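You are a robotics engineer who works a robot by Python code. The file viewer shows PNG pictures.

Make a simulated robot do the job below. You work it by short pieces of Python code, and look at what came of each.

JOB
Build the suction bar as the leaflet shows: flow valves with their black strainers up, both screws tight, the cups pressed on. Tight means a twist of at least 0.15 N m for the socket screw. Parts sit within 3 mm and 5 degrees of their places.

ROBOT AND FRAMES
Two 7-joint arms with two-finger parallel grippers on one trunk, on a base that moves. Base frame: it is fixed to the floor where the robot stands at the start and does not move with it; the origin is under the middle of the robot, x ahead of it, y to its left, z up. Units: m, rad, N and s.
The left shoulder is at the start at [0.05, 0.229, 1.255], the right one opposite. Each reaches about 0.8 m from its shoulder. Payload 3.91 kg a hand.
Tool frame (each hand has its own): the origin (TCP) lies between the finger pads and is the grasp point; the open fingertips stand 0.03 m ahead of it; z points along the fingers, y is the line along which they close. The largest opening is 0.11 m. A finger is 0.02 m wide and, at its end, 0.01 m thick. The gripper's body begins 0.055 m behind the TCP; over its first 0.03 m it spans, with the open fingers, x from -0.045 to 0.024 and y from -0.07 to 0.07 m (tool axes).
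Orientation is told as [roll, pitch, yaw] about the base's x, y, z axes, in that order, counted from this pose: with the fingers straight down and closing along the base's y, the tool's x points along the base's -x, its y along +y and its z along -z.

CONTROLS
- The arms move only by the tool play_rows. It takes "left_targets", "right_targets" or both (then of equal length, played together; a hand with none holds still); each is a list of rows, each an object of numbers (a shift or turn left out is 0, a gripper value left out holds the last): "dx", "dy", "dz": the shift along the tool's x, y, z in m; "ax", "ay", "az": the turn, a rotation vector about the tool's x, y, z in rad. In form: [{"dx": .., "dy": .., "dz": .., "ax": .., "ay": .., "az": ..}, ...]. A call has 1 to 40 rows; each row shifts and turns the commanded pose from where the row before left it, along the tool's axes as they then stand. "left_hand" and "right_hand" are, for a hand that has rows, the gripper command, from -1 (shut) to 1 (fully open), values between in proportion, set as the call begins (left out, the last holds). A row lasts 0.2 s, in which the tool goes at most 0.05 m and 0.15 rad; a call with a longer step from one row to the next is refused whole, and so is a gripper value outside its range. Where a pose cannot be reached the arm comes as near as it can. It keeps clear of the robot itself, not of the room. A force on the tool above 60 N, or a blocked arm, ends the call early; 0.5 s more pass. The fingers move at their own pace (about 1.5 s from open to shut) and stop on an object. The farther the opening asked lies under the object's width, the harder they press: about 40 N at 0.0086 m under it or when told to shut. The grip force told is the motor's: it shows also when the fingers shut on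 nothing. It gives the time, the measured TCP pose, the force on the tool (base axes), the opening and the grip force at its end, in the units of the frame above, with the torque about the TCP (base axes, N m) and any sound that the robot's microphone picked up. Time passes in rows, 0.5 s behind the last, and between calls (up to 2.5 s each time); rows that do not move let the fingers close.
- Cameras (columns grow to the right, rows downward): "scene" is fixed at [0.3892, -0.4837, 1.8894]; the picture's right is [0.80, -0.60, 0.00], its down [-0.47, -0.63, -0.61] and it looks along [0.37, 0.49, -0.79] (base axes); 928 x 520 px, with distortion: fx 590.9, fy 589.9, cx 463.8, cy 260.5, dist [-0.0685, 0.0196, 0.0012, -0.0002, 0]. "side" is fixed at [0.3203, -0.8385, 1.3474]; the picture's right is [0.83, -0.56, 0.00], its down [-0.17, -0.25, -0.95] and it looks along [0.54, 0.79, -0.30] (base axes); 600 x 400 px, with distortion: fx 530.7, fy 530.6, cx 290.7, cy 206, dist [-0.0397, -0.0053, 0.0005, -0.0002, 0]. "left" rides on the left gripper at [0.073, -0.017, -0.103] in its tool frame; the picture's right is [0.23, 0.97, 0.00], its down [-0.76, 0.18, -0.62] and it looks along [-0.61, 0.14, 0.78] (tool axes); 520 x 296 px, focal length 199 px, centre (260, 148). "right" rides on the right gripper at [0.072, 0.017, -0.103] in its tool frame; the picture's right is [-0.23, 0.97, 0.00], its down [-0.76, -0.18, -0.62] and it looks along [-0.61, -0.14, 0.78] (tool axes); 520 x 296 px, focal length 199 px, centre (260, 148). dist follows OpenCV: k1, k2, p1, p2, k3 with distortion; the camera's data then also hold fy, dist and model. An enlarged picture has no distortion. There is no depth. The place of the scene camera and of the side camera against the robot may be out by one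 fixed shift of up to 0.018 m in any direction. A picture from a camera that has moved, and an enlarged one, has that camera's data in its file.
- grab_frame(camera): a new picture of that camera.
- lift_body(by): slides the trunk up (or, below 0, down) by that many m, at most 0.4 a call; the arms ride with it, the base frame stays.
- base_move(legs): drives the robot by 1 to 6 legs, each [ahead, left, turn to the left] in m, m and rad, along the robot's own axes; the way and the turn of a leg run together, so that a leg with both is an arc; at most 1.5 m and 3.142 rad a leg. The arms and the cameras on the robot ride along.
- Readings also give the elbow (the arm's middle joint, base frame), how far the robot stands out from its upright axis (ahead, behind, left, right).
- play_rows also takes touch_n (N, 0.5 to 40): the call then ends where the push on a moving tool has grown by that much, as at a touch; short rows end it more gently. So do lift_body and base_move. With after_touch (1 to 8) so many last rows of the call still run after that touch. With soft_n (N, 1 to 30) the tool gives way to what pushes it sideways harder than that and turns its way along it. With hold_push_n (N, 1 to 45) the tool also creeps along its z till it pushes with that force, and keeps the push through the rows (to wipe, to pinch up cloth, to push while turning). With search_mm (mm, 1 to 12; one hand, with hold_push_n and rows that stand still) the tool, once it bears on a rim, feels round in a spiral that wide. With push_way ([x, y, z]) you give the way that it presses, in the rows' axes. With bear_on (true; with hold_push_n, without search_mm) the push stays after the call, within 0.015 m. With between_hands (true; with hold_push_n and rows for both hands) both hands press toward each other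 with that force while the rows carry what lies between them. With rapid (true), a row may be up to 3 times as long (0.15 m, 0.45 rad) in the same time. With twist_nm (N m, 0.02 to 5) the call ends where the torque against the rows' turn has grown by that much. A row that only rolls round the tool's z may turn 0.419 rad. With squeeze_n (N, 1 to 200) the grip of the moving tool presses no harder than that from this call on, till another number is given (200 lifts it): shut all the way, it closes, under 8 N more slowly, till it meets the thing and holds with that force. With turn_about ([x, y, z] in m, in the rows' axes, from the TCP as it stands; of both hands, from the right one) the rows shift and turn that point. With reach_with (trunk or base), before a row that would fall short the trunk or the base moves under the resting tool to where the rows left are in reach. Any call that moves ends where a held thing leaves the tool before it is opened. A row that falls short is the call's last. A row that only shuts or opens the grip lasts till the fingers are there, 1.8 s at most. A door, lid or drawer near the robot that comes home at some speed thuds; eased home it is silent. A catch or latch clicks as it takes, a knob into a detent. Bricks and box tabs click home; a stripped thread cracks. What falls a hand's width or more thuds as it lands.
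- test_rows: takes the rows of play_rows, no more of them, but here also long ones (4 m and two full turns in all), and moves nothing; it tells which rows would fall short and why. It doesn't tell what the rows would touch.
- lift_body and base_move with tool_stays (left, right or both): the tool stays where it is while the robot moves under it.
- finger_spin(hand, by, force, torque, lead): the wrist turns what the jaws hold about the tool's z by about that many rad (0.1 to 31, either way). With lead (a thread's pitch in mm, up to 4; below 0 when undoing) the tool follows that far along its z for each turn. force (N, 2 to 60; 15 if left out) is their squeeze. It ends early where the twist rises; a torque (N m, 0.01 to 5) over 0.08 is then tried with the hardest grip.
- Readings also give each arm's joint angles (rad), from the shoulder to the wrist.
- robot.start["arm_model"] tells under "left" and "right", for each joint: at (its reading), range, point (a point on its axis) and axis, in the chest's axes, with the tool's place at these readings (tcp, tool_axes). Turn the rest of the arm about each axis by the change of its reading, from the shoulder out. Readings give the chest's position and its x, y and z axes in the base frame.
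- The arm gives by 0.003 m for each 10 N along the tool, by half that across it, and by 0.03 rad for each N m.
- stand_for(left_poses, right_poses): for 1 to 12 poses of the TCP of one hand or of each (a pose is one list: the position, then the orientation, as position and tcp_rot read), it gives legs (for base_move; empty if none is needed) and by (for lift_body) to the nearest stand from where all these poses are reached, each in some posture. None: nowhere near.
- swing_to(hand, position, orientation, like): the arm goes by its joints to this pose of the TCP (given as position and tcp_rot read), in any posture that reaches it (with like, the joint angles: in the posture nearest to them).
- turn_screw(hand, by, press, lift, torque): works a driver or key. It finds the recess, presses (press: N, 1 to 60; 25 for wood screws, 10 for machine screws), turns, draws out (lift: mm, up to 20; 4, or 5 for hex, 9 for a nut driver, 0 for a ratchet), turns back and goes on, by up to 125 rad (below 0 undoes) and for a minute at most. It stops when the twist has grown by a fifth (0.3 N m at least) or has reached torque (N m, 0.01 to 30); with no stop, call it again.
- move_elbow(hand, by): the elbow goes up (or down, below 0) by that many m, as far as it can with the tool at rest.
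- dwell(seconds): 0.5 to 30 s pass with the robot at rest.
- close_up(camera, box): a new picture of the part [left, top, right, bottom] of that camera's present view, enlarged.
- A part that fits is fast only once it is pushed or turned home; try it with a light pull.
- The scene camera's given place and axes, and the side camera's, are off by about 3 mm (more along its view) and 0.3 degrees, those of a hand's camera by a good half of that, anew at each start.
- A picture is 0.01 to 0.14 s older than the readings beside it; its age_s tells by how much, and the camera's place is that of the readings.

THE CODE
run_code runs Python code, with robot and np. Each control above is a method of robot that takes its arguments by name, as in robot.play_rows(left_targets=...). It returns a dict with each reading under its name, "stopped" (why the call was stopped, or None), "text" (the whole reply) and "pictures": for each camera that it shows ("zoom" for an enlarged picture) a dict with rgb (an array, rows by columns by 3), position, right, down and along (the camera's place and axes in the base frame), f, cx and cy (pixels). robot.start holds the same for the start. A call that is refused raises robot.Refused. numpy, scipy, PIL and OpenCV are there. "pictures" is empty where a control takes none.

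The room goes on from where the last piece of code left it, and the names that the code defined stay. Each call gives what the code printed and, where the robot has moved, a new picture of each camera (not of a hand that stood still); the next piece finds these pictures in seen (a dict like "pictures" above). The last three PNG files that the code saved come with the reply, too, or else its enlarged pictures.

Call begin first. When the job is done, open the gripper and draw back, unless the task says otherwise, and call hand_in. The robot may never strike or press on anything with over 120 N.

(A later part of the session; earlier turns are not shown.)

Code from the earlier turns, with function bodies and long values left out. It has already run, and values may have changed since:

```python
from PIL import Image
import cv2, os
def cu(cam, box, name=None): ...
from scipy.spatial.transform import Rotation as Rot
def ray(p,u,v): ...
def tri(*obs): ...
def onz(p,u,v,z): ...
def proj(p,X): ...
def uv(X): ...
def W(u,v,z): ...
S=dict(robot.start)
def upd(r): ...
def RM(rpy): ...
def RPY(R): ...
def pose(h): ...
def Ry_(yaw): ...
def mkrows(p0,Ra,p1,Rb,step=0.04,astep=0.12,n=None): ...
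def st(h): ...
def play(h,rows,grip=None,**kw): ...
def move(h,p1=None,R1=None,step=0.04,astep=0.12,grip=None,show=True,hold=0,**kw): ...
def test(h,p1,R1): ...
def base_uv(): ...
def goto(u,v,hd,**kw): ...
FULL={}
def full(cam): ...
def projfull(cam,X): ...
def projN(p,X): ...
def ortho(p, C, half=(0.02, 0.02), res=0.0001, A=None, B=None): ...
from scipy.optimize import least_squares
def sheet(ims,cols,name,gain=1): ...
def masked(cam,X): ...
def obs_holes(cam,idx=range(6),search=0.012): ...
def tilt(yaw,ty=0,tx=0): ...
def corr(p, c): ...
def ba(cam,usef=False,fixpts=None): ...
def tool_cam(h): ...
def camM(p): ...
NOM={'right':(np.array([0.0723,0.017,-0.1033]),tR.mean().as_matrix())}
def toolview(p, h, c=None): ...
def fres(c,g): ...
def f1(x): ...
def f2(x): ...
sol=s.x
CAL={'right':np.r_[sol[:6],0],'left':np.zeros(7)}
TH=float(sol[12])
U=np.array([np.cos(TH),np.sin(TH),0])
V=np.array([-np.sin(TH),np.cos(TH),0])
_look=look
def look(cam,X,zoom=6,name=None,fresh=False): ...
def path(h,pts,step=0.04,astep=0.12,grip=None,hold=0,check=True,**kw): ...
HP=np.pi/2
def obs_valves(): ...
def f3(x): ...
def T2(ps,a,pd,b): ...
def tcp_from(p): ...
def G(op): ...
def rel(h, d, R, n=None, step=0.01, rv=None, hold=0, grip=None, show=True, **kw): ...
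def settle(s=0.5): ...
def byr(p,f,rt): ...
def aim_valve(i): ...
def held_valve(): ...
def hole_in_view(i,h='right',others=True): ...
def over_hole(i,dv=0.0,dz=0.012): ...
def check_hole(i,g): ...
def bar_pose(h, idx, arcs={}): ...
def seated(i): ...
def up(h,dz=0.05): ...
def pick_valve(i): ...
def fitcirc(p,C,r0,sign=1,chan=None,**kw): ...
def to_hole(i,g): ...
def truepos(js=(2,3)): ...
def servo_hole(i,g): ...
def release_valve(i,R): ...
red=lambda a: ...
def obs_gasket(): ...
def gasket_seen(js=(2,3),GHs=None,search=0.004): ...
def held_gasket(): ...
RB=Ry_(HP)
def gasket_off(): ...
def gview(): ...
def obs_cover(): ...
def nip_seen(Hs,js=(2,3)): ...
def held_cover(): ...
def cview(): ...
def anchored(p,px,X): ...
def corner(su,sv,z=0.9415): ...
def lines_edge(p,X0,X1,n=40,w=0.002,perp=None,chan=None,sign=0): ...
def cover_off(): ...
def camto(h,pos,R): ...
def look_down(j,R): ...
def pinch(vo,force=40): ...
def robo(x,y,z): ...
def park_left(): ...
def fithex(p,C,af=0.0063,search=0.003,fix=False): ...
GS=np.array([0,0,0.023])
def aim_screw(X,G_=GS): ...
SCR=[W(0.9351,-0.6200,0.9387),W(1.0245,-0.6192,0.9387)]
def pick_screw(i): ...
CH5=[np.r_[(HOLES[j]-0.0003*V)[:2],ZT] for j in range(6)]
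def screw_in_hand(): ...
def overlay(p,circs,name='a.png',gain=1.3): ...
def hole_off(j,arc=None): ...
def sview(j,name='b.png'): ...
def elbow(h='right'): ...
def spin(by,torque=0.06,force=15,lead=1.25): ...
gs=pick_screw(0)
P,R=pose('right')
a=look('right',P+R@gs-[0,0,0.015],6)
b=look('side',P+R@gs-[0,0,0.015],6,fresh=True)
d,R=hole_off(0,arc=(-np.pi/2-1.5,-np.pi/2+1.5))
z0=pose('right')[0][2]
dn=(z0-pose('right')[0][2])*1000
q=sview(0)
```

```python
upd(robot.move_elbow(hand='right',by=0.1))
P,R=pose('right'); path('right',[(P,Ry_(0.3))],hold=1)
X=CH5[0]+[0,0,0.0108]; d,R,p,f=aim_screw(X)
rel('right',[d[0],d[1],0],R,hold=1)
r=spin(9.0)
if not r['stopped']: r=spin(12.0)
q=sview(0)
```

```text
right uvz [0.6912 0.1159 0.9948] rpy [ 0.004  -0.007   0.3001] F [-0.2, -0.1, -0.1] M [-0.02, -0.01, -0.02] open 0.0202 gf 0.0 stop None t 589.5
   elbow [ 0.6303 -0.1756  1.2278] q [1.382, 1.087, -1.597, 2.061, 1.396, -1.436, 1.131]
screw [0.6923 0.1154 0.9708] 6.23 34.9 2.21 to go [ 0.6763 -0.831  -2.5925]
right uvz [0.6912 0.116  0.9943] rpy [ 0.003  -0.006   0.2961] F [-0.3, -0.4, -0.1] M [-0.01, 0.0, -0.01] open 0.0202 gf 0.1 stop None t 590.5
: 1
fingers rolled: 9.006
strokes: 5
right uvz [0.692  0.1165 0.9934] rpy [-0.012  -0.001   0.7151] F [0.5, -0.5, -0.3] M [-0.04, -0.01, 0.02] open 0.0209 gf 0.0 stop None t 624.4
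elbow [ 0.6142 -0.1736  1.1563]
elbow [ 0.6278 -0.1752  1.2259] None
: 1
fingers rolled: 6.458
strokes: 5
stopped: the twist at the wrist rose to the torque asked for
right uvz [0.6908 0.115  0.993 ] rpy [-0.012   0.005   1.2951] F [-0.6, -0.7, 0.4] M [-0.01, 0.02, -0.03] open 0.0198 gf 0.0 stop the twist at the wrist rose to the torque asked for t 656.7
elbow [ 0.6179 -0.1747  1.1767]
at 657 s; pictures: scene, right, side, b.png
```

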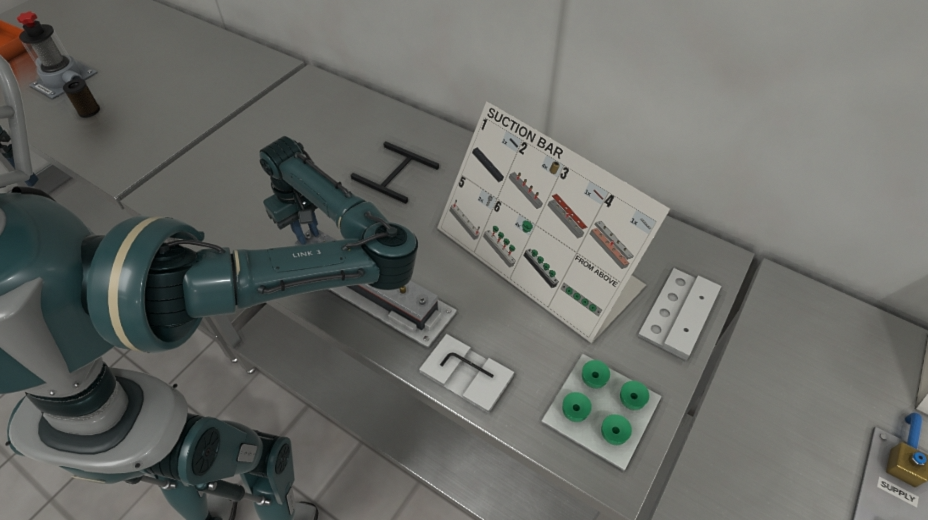

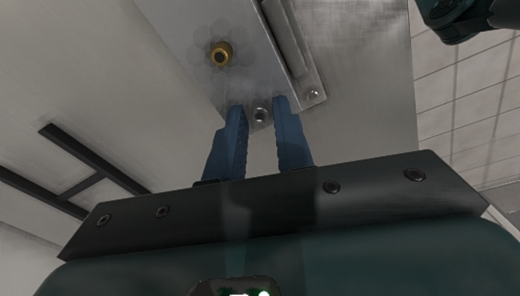

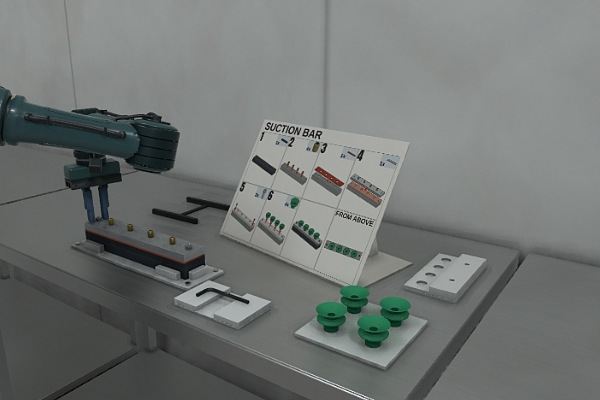

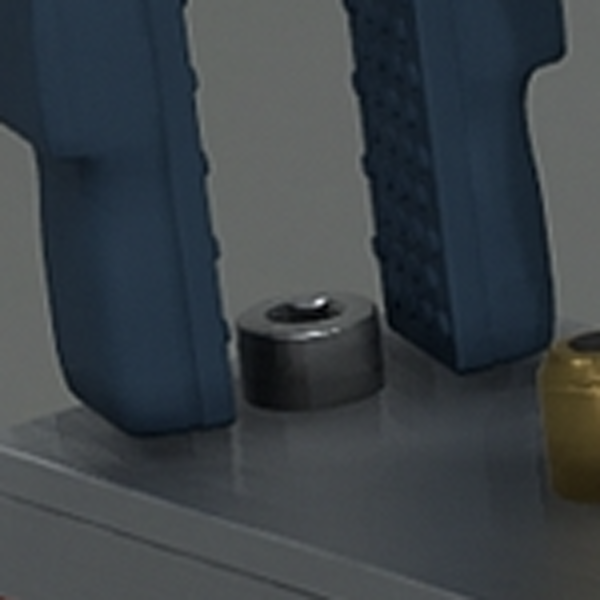

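```python
HEAD=[CH5[0]+[0,0,0.0075],CH5[5]+[0,0,0.0075]]
P,R=pose('right'); path('right',[(P,Ry_(1.3))],hold=1)
d,R,p,f=aim_screw(HEAD[0]); a0=f['ang']
rel('right',[d[0],d[1],0],R,hold=1)
r=spin(1.5,torque=0.3,force=40)
d,R,p,f=aim_screw(HEAD[0]); print('turned deg',np.degrees(a0-f['ang'])%60); q=sview(0)
```

```text
right uvz [0.692  0.1154 0.9923] rpy [-0.004  -0.002   1.2951] F [-0.2, 0.3, -0.8] M [-0.03, 0.01, 0.0] open 0.0198 gf 0.0 stop None t 657.3
   elbow [ 0.6187 -0.1745  1.1766] q [1.035, 1.054, -1.196, 2.058, 1.295, -1.6, 0.096]
screw [0.6919 0.1152 0.9675] 6.235 52.6 2.34 to go [ 0.4647  0.2057 -1.8282]
right uvz [0.692  0.1155 0.9923] rpy [-0.004  -0.002   1.2951] F [-0.1, 0.0, -0.6] M [0.05, 0.0, -0.01] open 0.0198 gf 0.1 stop None t 658.3
elbow [ 0.6303 -0.1756  1.2286] None
: 1
fingers rolled: 1.501
strokes: 2
right uvz [0.6923 0.115  0.9926] rpy [ 0.     -0.002  -0.2019] F [0.4, 0.4, 0.0] M [0.0, -0.01, -0.06] open 0.0197 gf 0.0 stop None t 666.1
elbow [ 0.6161 -0.1756  1.1786]
screw [0.692  0.1143 0.9675] 6.311 33.2 1.78 to go [ 0.616  -0.3769 -2.348 ]
turned deg 19.410490549620196
at 667 s; pictures: scene, right, side, b.png
```

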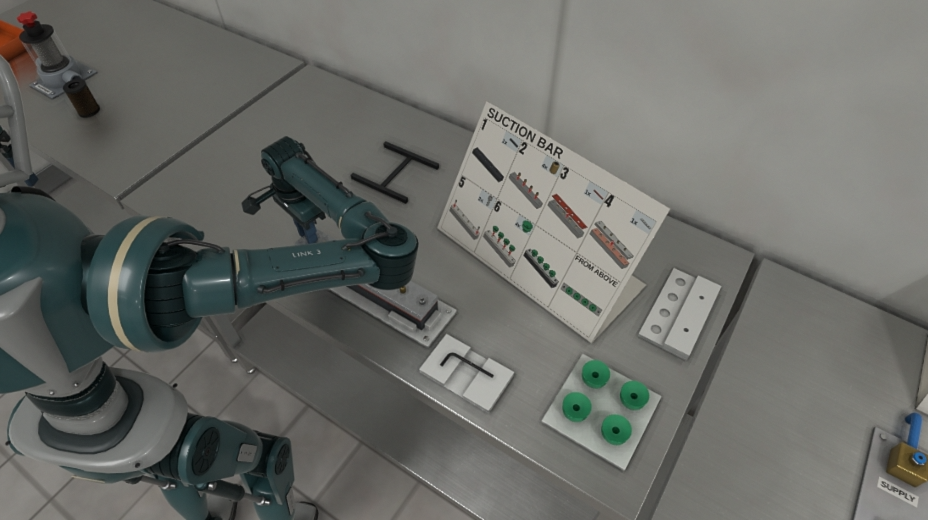

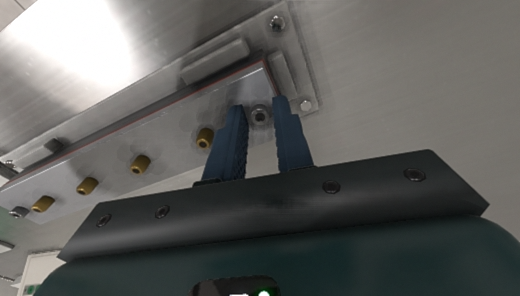

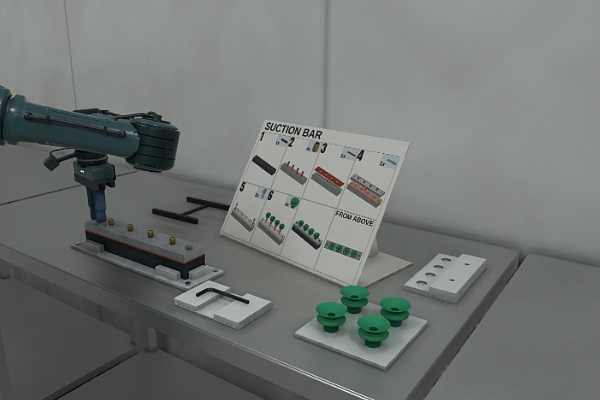

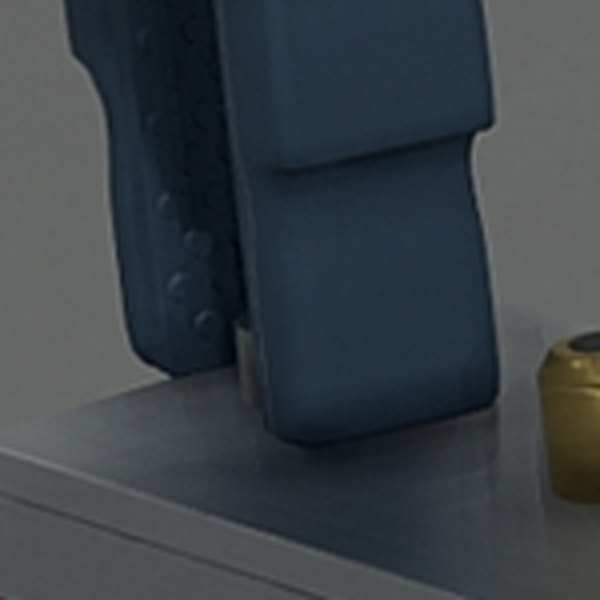

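```python
def meanM(n=8,h='right'):
    M=[];F=[]
    for i in range(n):
        settle(); M.append(S[h+'_moment']); F.append(S[h+'_ft_force'])
    return np.mean(M,0),np.mean(F,0)
def hexang(X):
    full('right'); p=look('right',X,6); f=fithex(p,X,search=0.002); return np.degrees(f['ang']),f['score']
def yaw(): return RPY(pose('right')[1])[2]-TH
P,R=pose('right'); path('right',[(P,Ry_(1.3))],hold=1)
d,R,p,f=aim_screw(HEAD[0]); rel('right',[d[0],d[1],-0.0008],R,hold=1)
M0,F0=meanM(); print('zero',M0,F0)
play('right',[{}],grip=-1,squeeze_n=200); st('right')
M,F=meanM(); print('shut',M,F,hexang(HEAD[0]),np.degrees(yaw()))
for k in range(5):
    r=play('right',[dict(az=0.04)]*2,twist_nm=0.4); M,F=meanM(5); print(k,M,F,hexang(HEAD[0]),round(np.degrees(yaw()),1),r['stopped'])
    if abs(M[2])>0.35: break
```

```text
right uvz [0.6916 0.1151 0.9921] rpy [0.     0.001  1.3091] F [0.0, 0.6, 0.3] M [0.0, -0.01, -0.01] open 0.0197 gf 0.0 stop None t 669.6
   elbow [ 0.6204 -0.1775  1.1822] q [1.082, 1.063, -1.255, 2.056, 1.312, -1.574, 0.087]
screw [0.6918 0.115  0.9675] 6.236 35.2 2.53 to go [ 0.8487  0.5782 -2.0011]
right uvz [0.6925 0.1157 0.9917] rpy [0.001  0.001  1.3051] F [-0.8, 0.0, -0.3] M [-0.02, -0.03, 0.01] open 0.0197 gf 0.0 stop None t 670.5
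zero [-0.0013  0.0013  0.005 ] [-0.1     0.0125  0.1875]
right uvz [0.6905 0.1158 0.9916] rpy [ 0.002  -0.001   1.3051] F [-2.2, -0.1, 2.5] M [-0.04, 0.04, -0.02] open 0.0114 gf 40.1 stop None t 675.1
shut [0.0038 0.0237 0.005 ] [-2.1375 -0.225   2.4   ] (np.float64(35.29819119891299), np.float64(2.182455299514202)) 74.77455637863207
0 [0.07  0.016 0.1  ] [-3.78  2.46  1.72] (np.float64(35.147462487528145), np.float64(2.171576029769534)) 70.1 None
1 [0.012 0.02  0.006] [-2.6   1.52 -0.36] (np.float64(34.59680316817906), np.float64(2.1132090838812823)) 65.5 None
2 [0.084 0.    0.052] [-1.06  3.62 -0.12] (np.float64(34.37602073821852), np.float64(2.0751856321166113)) 61.2 None
3 [ 0.07  -0.004  0.06 ] [-0.88  3.12  1.68] (np.float64(33.42641935646686), np.float64(2.0064104769237696)) 56.2 None
4 [ 0.018 -0.054  0.012] [-0.4  -0.62  3.34] (np.float64(32.465532043832724), np.float64(2.1292121390403485)) 51.7 None
at 695 s; pictures: scene, right, side, 1095_zoom.png, 1103_zoom.png, 1111_zoom.png
```

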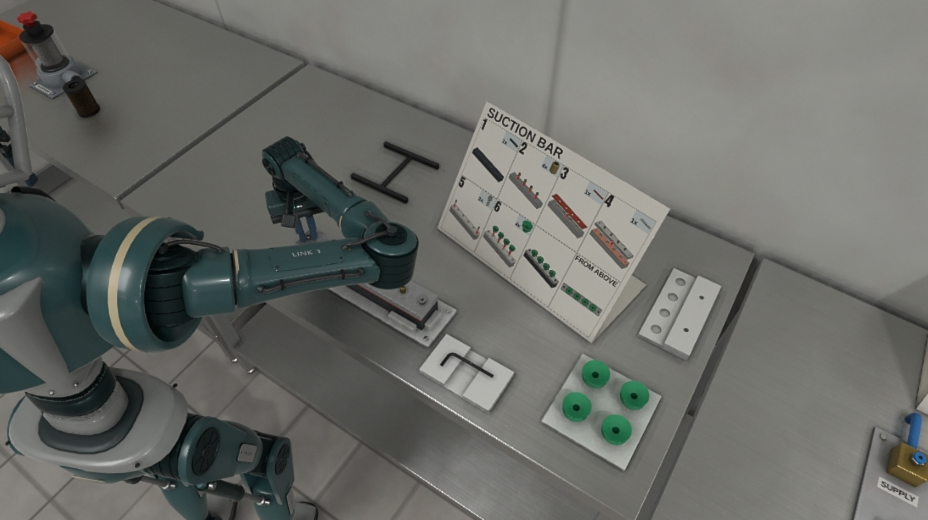

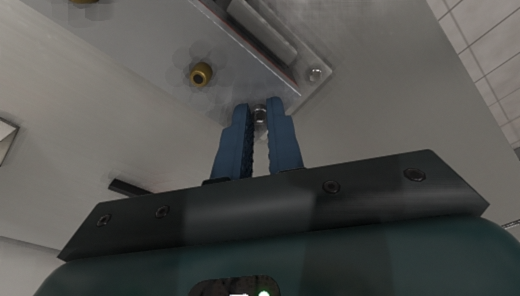

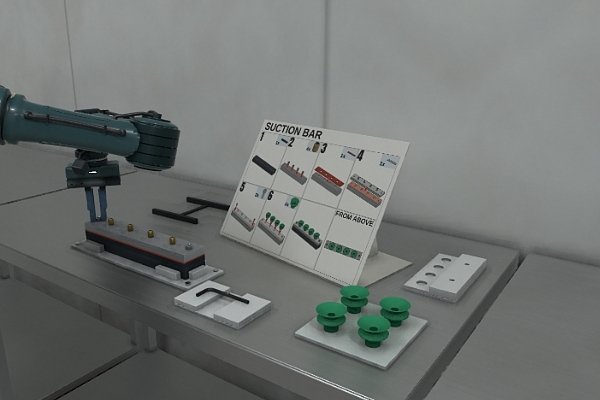

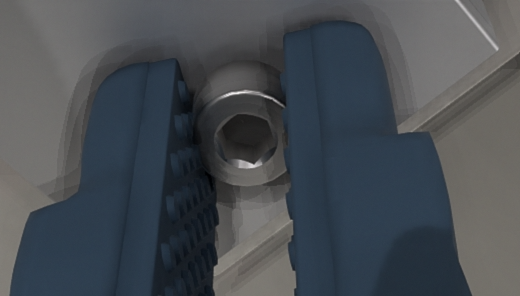

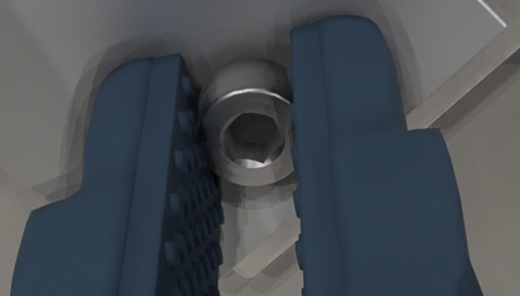

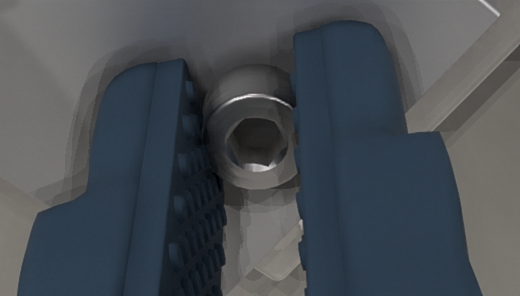

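```python
play('right',[{}],grip=G(0.03)); rel('right',[0,0,0.07],pose('right')[1],step=0.015)
upd(robot.move_elbow(hand='right',by=0.05))
path('right',[(robo(0.38,-0.22,1.10),Ry_(0.6))],grip=1)
goto(0.235,-0.15,0.0); st('right'); st('left')
path('right',[(W(0.68,-0.31,1.03),Ry_(0))],hold=1); settle(); full('right'); full('scene'); full('side')
KC=W(0.645,-0.305,0.918)
k1=look('right',KC,2.6); o=ortho(k1,KC,(0.08,0.055),0.00016); Image.fromarray(o).save('a.png')
k2=look('side',KC,6,'b.png')
print(robot.play_rows(left_targets=[{}])['text'].split('left joints allow')[-1][:60])
```

```text
right uvz [0.6923 0.1152 1.0602] rpy [ 0.005  -0.003   0.9031] F [-0.7, 1.2, 0.5] M [0.02, 0.02, -0.01] open 0.0295 gf 0.1 stop None t 697.7
right uvz [0.6639 0.1433 1.1007] rpy [-0.007  -0.002   0.5961] F [0.5, 0.5, 0.1] M [0.0, 0.01, 0.0] open 0.0977 gf 1.1 stop None t 699.8
   elbow [ 0.6455 -0.1537  1.2646] q [1.592, 1.009, -1.489, 2.136, 1.63, -1.651, 0.976]
base [ 0.2358 -0.1483 -0.0059] None [0.425, 0.295, 0.58, 0.541]
right uvz [ 0.6131 -0.3714  1.1001] rpy [-0.004   0.001   0.1481] F [0.1, 0.6, -0.4] M [-0.05, 0.02, -0.03] open 0.1099 gf 0.0 stop None t 704.5
left uvz [0.5353 0.1095 1.1824] rpy [-0.003   0.     -0.0079] F [0.5, 0.2, -0.9] M [-0.01, 0.0, 0.0] open 0.1102 gf 0.1 stop None t 704.5
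right uvz [ 0.6816 -0.3072  1.0285] rpy [ 0.002  -0.003  -0.0009] F [-0.1, 0.3, 0.1] M [0.05, -0.01, 0.01] open 0.1099 gf 0.1 stop None t 705.8
   elbow [ 0.5289 -0.5675  1.235 ] q [1.456, 0.716, -1.56, 1.833, 1.468, -1.529, 1.114]
 a turn about the tool's z of: [1.047, -5.061]
trunk travel
at 707 s; pictures: scene, right, left, side, a.png, b.png
```

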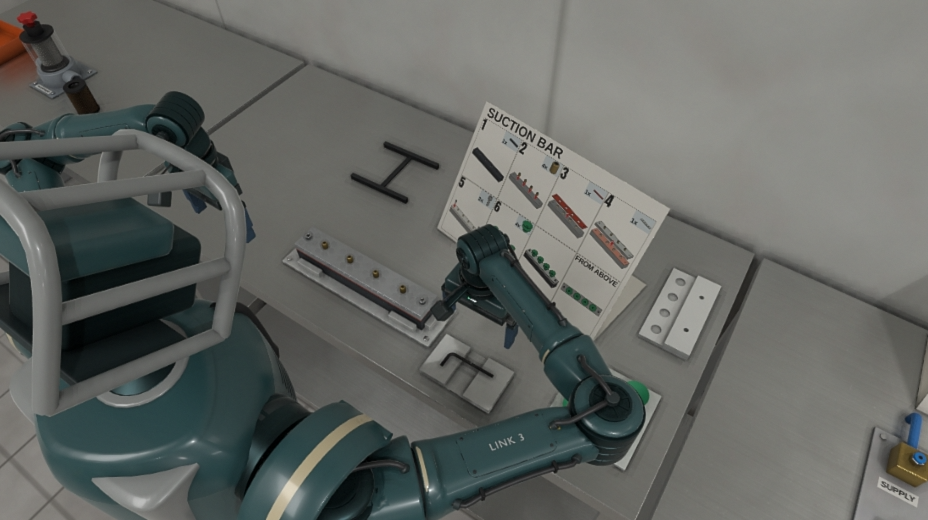

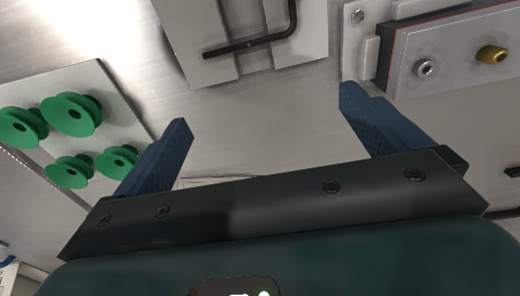

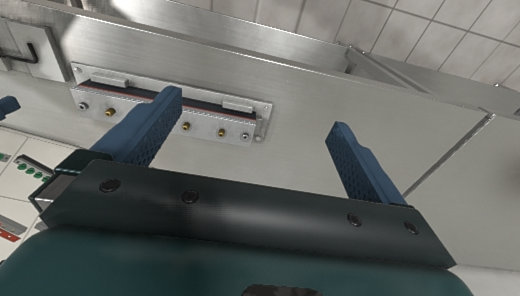

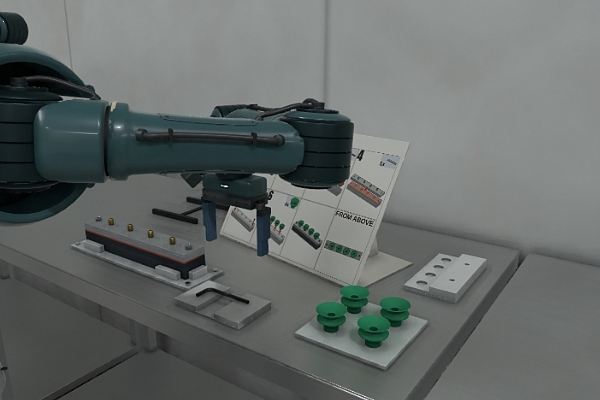

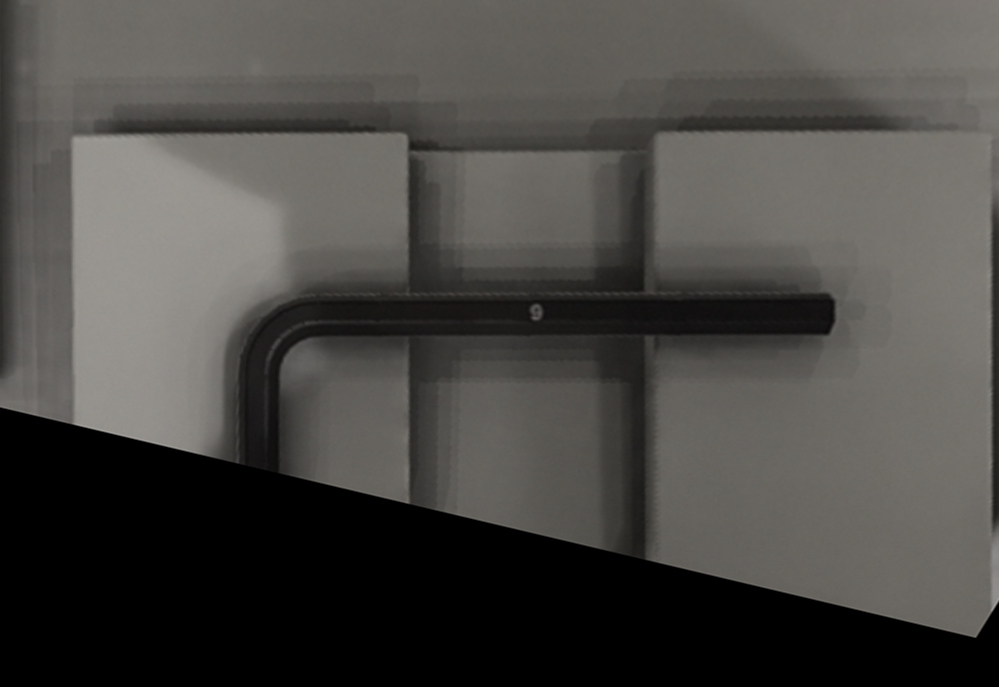

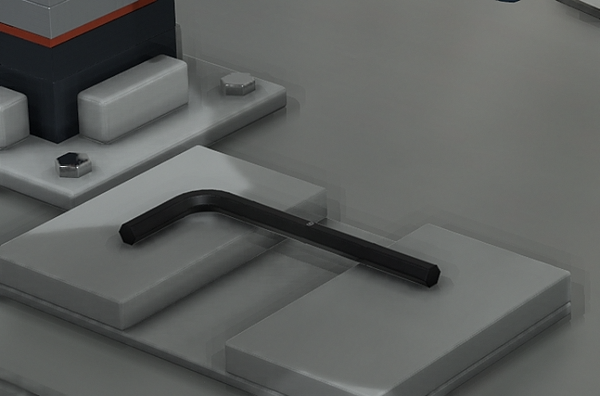

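```python
def o2w(C,x,y,n=(1000,687),res=0.00016): return np.array(C)-(x-(n[0]-1)/2)*res*V-(y-(n[1]-1)/2)*res*U
for nm,ab,sd in[('six',(537,313),(311,223)),('tip',(835,314),(433,275)),('block corner',(408,133),(326,187)),('block corner 2',(656,131),(429,224))]:
    X,e=tri((k1,*proj(k1,o2w(KC,*ab))),(k2,sd[0]+.5,sd[1]+.5)); print(nm,uv(X),e)
print('short end',uv(onz(k2,126.5,234.5,0.916)))
# right hand out of the way, level, pointing left with the jaws one above the other
RH=Rot.from_rotvec(U*HP).as_matrix()@Ry_(0); print(uv(RH[:,0]),uv(RH[:,1]),uv(RH[:,2]))
print(test('right',W(0.62,-0.42,1.16),Ry_(0)))
path('right',[(W(0.63,-0.42,1.15),Ry_(0))])
print(test('right',W(0.62,-0.30,1.15),RH))
path('right',[(W(0.62,-0.52,1.17),Ry_(0))])
print(test('left',W(0.65,-0.315,1.0),Ry_(HP)))
```

```text
six [ 0.6502 -0.3114  0.9199] [np.float64(0.94), np.float64(0.94)]
tip [ 0.6502 -0.3593  0.9173] [np.float64(0.54), np.float64(0.54)]
block corner [ 0.6804 -0.2907  0.914 ] [np.float64(0.61), np.float64(0.61)]
block corner 2 [ 0.6812 -0.3315  0.9128] [np.float64(0.73), np.float64(0.73)]
short end [ 0.6191 -0.2664  0.916 ]
[-1. -0.  0.] [0. 0. 1.] [-0.  1. -0.]
every row is in reach
right uvz [ 0.63   -0.4244  1.1499] rpy [ 0.     -0.002   0.0001] F [-0.3, 0.2, 0.5] M [0.0, 0.0, 0.0] open 0.1099 gf 0.0 stop None t 708.1
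   elbow [ 0.4372 -0.648   1.2778] q [1.66, 1.11, -1.407, 2.028, 1.716, -1.77, 0.929]
every row is in reach
right uvz [ 0.6199 -0.5202  1.1706] rpy [0.001  0.003  0.0001] F [0.9, 1.0, 0.0] M [-0.01, 0.03, -0.02] open 0.1099 gf 0.0 stop None t 709.2
   elbow [ 0.3778 -0.6739  1.2693] q [1.681, 1.318, -1.351, 1.937, 1.721, -1.868, 0.637]
every row is in reach
at 709 s; pictures: scene, right, side
```

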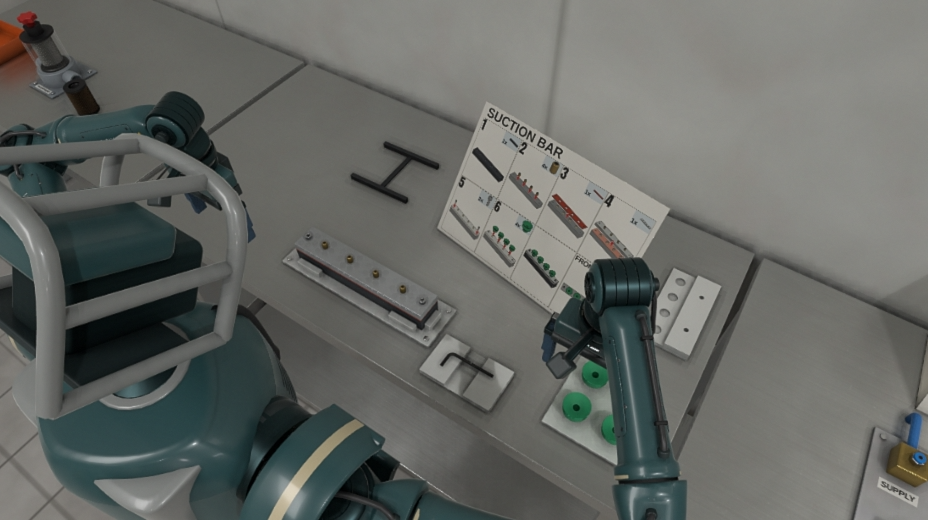

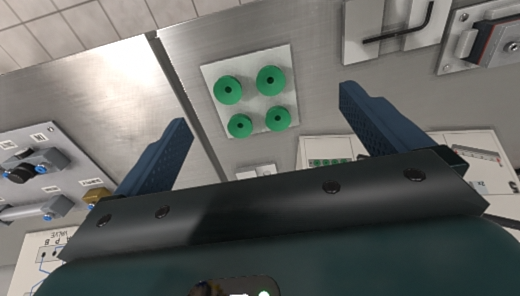

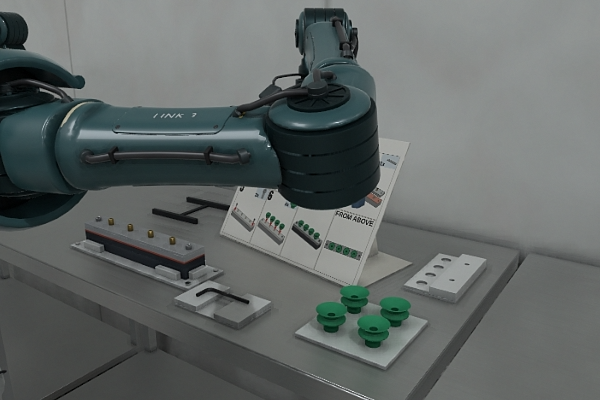

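```python
KU,KZ=0.6499,0.9165; KV0=-0.263; KG=W(KU,-0.315,KZ); GK=np.array([0,0,0.0235])
path('left',[(W(0.60,-0.15,1.12),Ry_(0.9)),(W(0.65,-0.315,1.03),RB)],step=0.03,hold=1)
FTL=[];ims=[]
for g_ in [1,0.3,-0.4]:
    play('left',[{}],grip=g_); settle(); full('left'); P,R=pose('left'); op=S['left_opening']; print(op)
    for s in(-1,1):
        p=_look('left',P+R@np.array([0,s*op/2,0.02]),6); FTL.append((op,s,p)); ims.append(p['rgb'].copy())
sheet(ims,2,'a.png',1.5)
```

```text
left uvz [ 0.6479 -0.3136  1.0269] rpy [-0.     -0.005   1.5771] F [0.5, 0.3, -1.4] M [0.02, 0.02, -0.02] open 0.1102 gf 0.1 stop None t 713.4
   elbow [ 0.5808 -0.021   1.2396] q [1.515, -0.258, -1.646, 1.145, -1.595, 1.496, -0.152]
0.1102
0.0721
0.0329
at 717 s; pictures: scene, left, side, a.png
```

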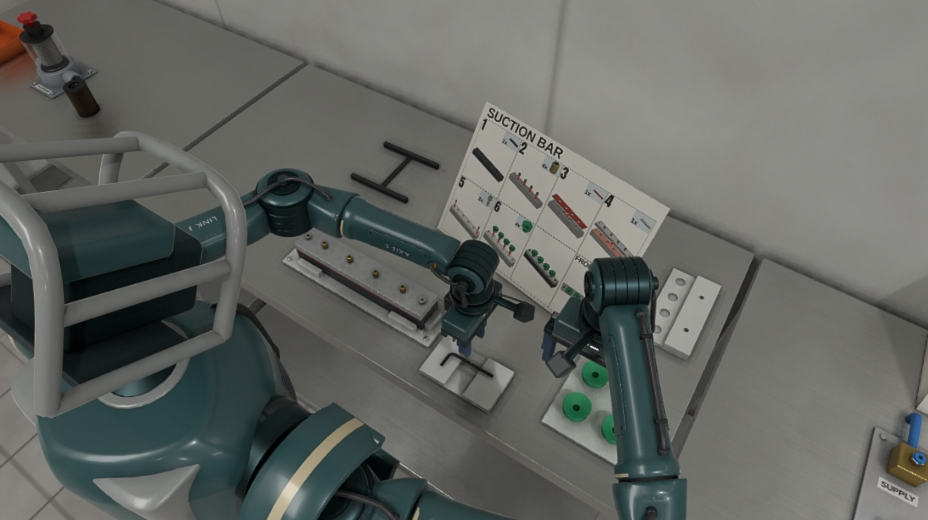

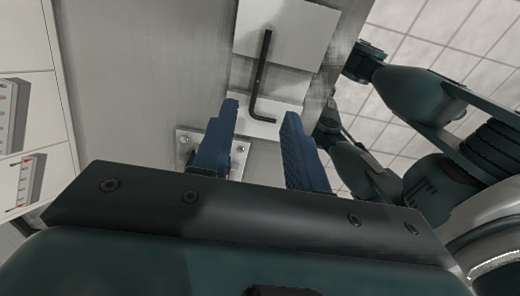

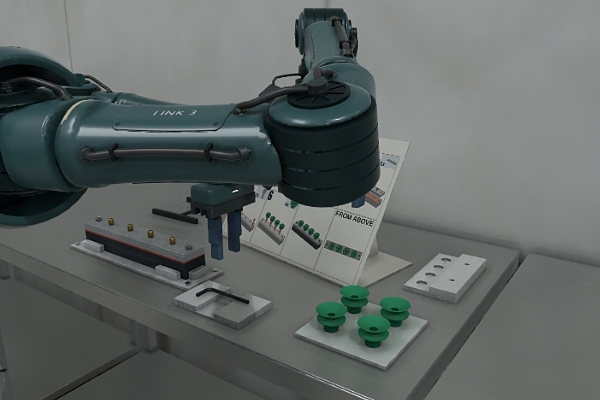

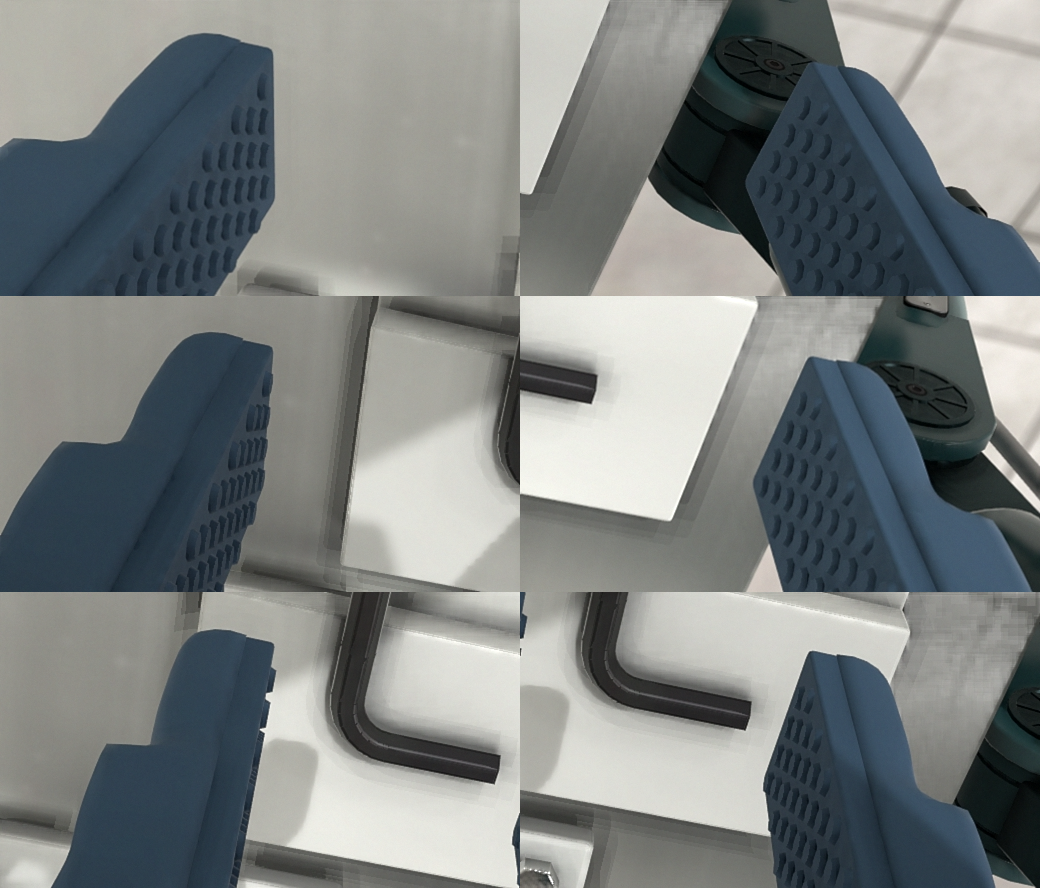

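```python
FPL=[(0,0.01,(273,49)),(0,-0.01,(274,199)),(1,0.01,(290,62)),(1,-0.01,(225,183)),(2,0.01,(272,50)),(3,0.01,(289,60)),(3,-0.01,(232,185)),(4,0.01,(274,51)),(5,0.01,(290,59)),(5,-0.01,(243,190))]
# the left mount's given axes: mean of this reading and the earlier one
Pl,Rl=pose('left'); Ma=Rl.T@camM(FULL['left']); print(Ma,NOM['left'][1],Rl.T@(FULL['left']['position']-Pl))
NOM['left']=(np.array([0.073,-0.017,-0.103]),Rot.from_matrix([Ma,NOM['left'][1]]).mean().as_matrix())
def fresL(c):
    out=[]; g=sol[6:9]
    for k,x,px in FPL:
        op,s,p=FTL[k]; q=toolview(p,'left',c); X=np.array([np.sign(x)*(0.01+g[0]),s*(op/2+g[1]),0.03+g[2]]); o_,d=ray(q,px[0]+.5,px[1]+.5); out+=list(np.cross(X-o_,d)*1000)
    return np.array(out)
s=least_squares(lambda x:np.r_[fresL(np.r_[x,0])/0.15,x[:3]/[0.002,0.002,0.004],x[3:]/0.003],np.zeros(6),x_scale=0.001); print(s.x*1000,np.sqrt(np.mean(fresL(np.r_[s.x,0])**2)))
CAL['left']=np.r_[s.x,0]
path('left',[(KG-RB@GK+[0,0,0.03],RB)],grip=G(0.022),step=0.012,hold=1)
def key_seen(h='left',name='a.png'):
    settle(); full(h); p=look(h,KG,3); P,R=tcp_from(p); C=np.r_[(P+R@GK)[:2],KZ]
    o=ortho(p,C,(0.06,0.04),0.00012); im=o.copy(); n=o.shape
    cv2.line(im,(0,n[0]//2),(n[1],n[0]//2),(255,0,0),1); cv2.line(im,(n[1]//2,0),(n[1]//2,n[0]),(255,0,0),1); Image.fromarray(im).save(name)
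    g=o.mean(2); out=[]
    for x0 in(n[1]//2+170,n[1]//2+290):
        pr=g[:,x0-15:x0+15].mean(1); m=np.where(pr[n[0]//2-70:n[0]//2+70]<0.55*np.median(pr[n[0]//2-100:n[0]//2+100]))[0]; out.append(-((m[0]+m[-1])/2-70+0.5)*0.12)
    pr=g[n[0]//2-int(out[1]/0.12)-5:n[0]//2-int(out[1]/0.12)+5].mean(0); m=np.where(pr[n[1]//2+200:]<0.55*np.median(pr[-40:]))[0]; tip=(m[-1]+200)*0.12
    print('key u off (mm) at 20, 35 mm',out,'tip at',tip,'height',(P+R@GK)[2]-KZ); return out,tip,P,R
o,tip,P,R=key_seen()
```

```text
[[ 0.2278 -0.762  -0.6062]
 [ 0.9737  0.1787  0.1414]
 [ 0.0006 -0.6224  0.7827]] [[ 0.2266 -0.7611 -0.6078]
 [ 0.974   0.1774  0.1411]
 [ 0.0005 -0.6239  0.7815]] [ 0.0714 -0.0163 -0.1031]
[ 0.1598 -1.5767  3.5727 -0.7565 -0.9122 -1.1591] 0.09547780741710943
left uvz [ 0.6513 -0.3169  0.9723] rpy [-0.     -0.003   1.5701] F [-0.6, 0.5, -0.1] M [0.03, 0.03, 0.03] open 0.0219 gf 0.1 stop None t 718.6
   elbow [ 0.572  -0.0319  1.2143] q [1.419, -0.293, -1.721, 1.063, -1.648, 1.41, -0.19]
Traceback (most recent call last):
  File "code82", line 23, in <module>
    o,tip,P,R=key_seen()
              ~~~~~~~~^^
  File "code82", line 21, in key_seen
    pr=g[n[0]//2-int(out[1]/0.12)-5:n[0]//2-int(out[1]/0.12)+5].mean(0); m=np.where(pr[n[1]//2+200:]<0.55*np.median(pr[-40:]))[0]; tip=(m[-1]+200)*0.12
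                                                                                                                                        ~^^^^
IndexError: index -1 is out of bounds for axis 0 with size 0
at 719 s; pictures: scene, left, side, a.png
```

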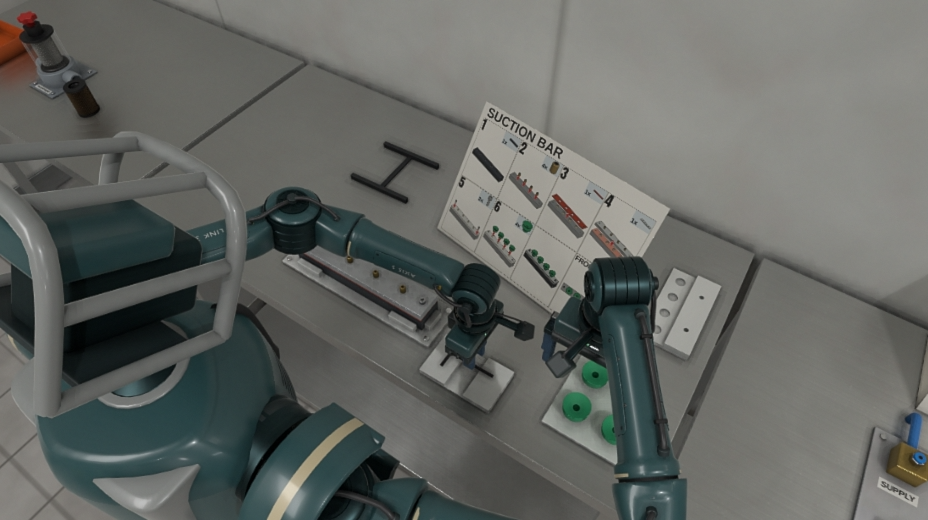

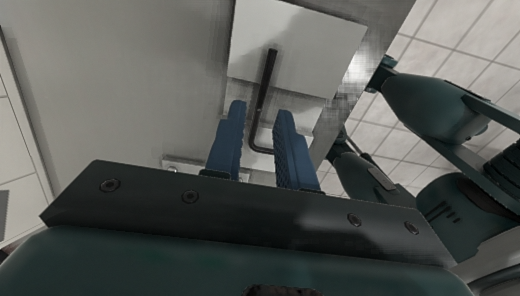

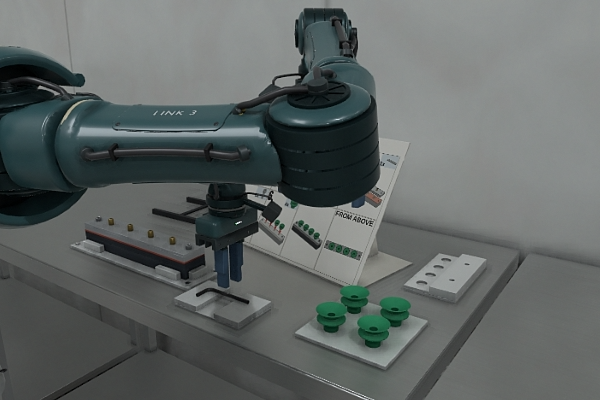

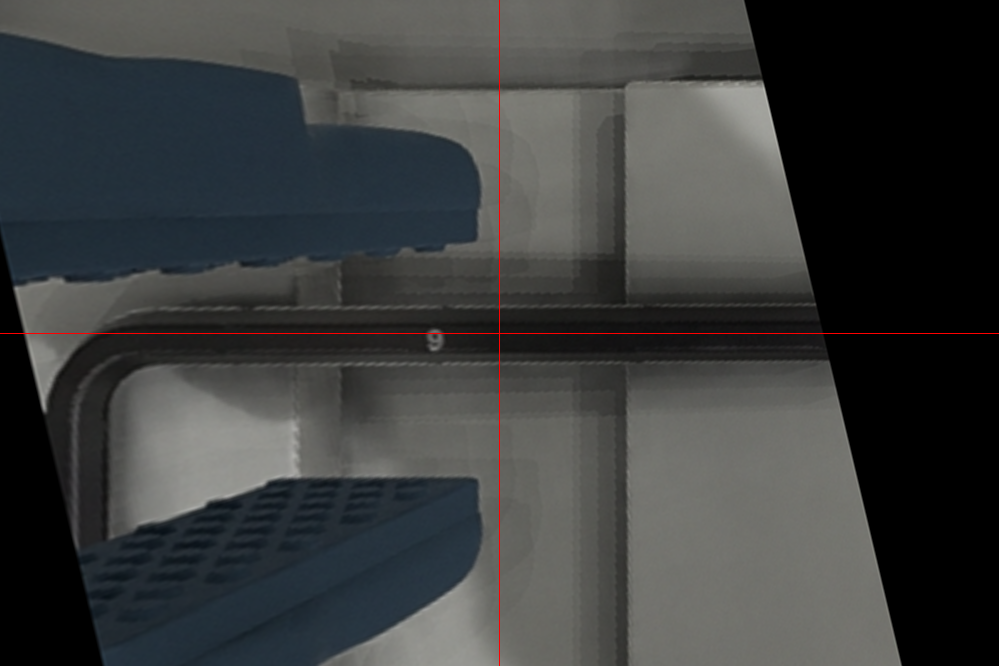

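```python
P,R=pose('left'); p=look('left',KG,3); P2,R2=tcp_from(p); h=0.5*((P+R@GK)[2]+(P2+R2@GK)[2])-KZ; print(h)
r=rel('left',[0,0,-h]+0.001*V-0.0002*U,R,step=0.004,touch_n=4,hold=1); assert not r['stopped']
settle(); full('left'); q=look('side',KG,6,'b.png',fresh=True)
play('left',[{}],grip=-1,squeeze_n=15); st('left'); KPL=pose('left')
rel('left',[0,0,0.012],R,step=0.003,hold=0); rel('left',[0,0,0.03],R,step=0.01,hold=1)
settle(); q=look('side',KG+[0,0,0.03],6,'a.png',fresh=True)
```

```text
0.03221953544170897
left uvz [ 0.6529 -0.3156  0.9387] rpy [-0.     -0.003   1.5701] F [0.6, 0.2, -1.4] M [0.02, -0.01, 0.01] open 0.0219 gf 0.1 stop None t 721.3
left uvz [ 0.6529 -0.3155  0.9388] rpy [ 0.     -0.003   1.5721] F [0.0, 0.1, 0.3] M [-0.03, 0.0, -0.01] open 0.0058 gf 36.2 stop None t 723.3
left uvz [ 0.6508 -0.3154  0.952 ] rpy [-0.001  -0.003   1.5701] F [-0.1, 0.3, 0.3] M [0.01, 0.0, 0.03] open 0.006 gf 17.1 stop None t 724.4
left uvz [ 0.6505 -0.3144  0.9796] rpy [ 0.     -0.003   1.5721] F [1.0, 0.3, 0.4] M [-0.03, 0.01, -0.02] open 0.006 gf 17.0 stop None t 725.4
at 726 s; pictures: scene, left, side, b.png, a.png
```

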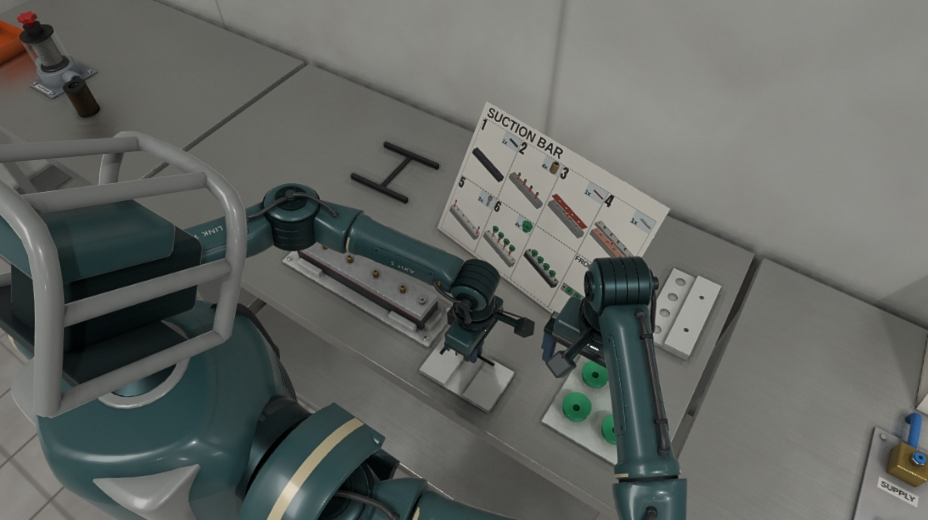

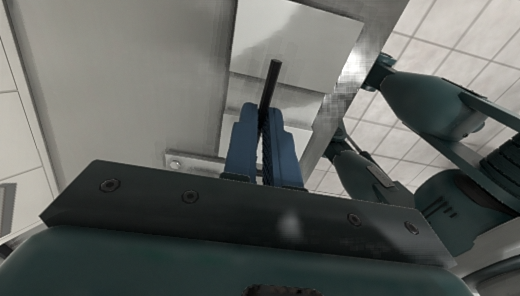

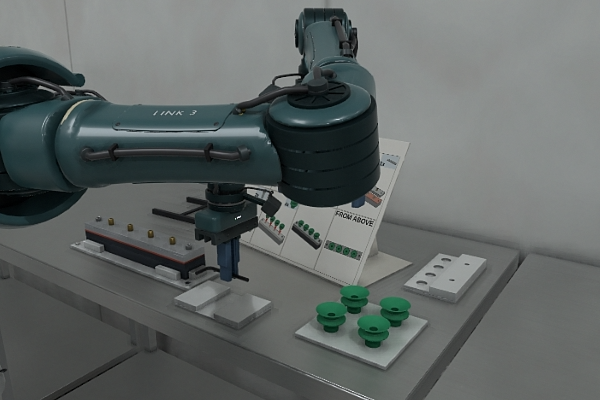

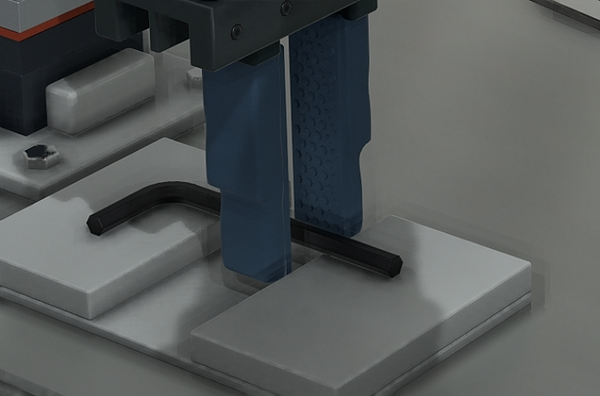

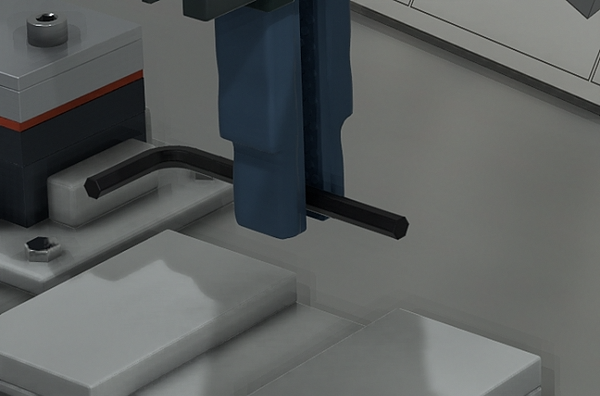

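```python
HU,HV,HZ=0.63,-0.10,1.10
PLH=W(HU,HV,HZ+0.0225)
path('left',[(W(0.645,-0.28,1.08),RB),(PLH,Ry_(np.pi))],step=0.03,astep=0.1)
path('left',[(PLH,Ry_(1.5*np.pi))],astep=0.1,hold=1)
path('right',[(W(0.63,-0.36,1.12),Rot.from_rotvec(U*0.9).as_matrix()@Ry_(0)),(W(HU,HV-0.051-0.09,HZ),RH)],grip=G(0.026),step=0.03,astep=0.1,hold=1)
settle(); full('right'); full('left'); full('side'); full('scene')
KB=W(HU,HV-0.04,HZ)
a=look('right',KB,3); b=look('left',KB,4); c=look('side',KB,6); d_=look('scene',KB,6)
sheet([a['rgb'],b['rgb'],c['rgb'],d_['rgb'][60:460,160:760]],2,'a.png',1.4)
```

```text
left uvz [ 0.6331 -0.0995  1.1248] rpy [ 0.003   0.     -3.1399] F [0.5, -0.1, -0.5] M [0.0, -0.01, -0.01] open 0.006 gf 17.6 stop None t 730.4
   elbow [0.5711 0.1954 1.2978] q [1.707, 0.452, -1.543, 1.881, -1.428, 1.614, 1.443]
left uvz [ 0.6296 -0.1007  1.1233] rpy [ 0.005   0.005  -1.5789] F [0.1, -0.7, -0.7] M [-0.01, 0.02, -0.02] open 0.006 gf 17.1 stop None t 734.0
   elbow [0.5701 0.1927 1.3185] q [1.794, 0.447, -1.632, 1.894, -1.374, 1.546, 3.005]
right uvz [ 0.6283 -0.2392  1.1017] rpy [ 1.572  -0.002  -0.0079] F [0.7, 0.1, -0.8] M [-0.03, 0.02, -0.01] open 0.0262 gf 0.0 stop None t 737.9
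   elbow [ 0.4117 -0.6336  1.1333] q [0.749, 1.019, -1.07, 1.932, 2.768, -0.754, -0.11]
at 738 s; pictures: scene, right, left, side, a.png
```

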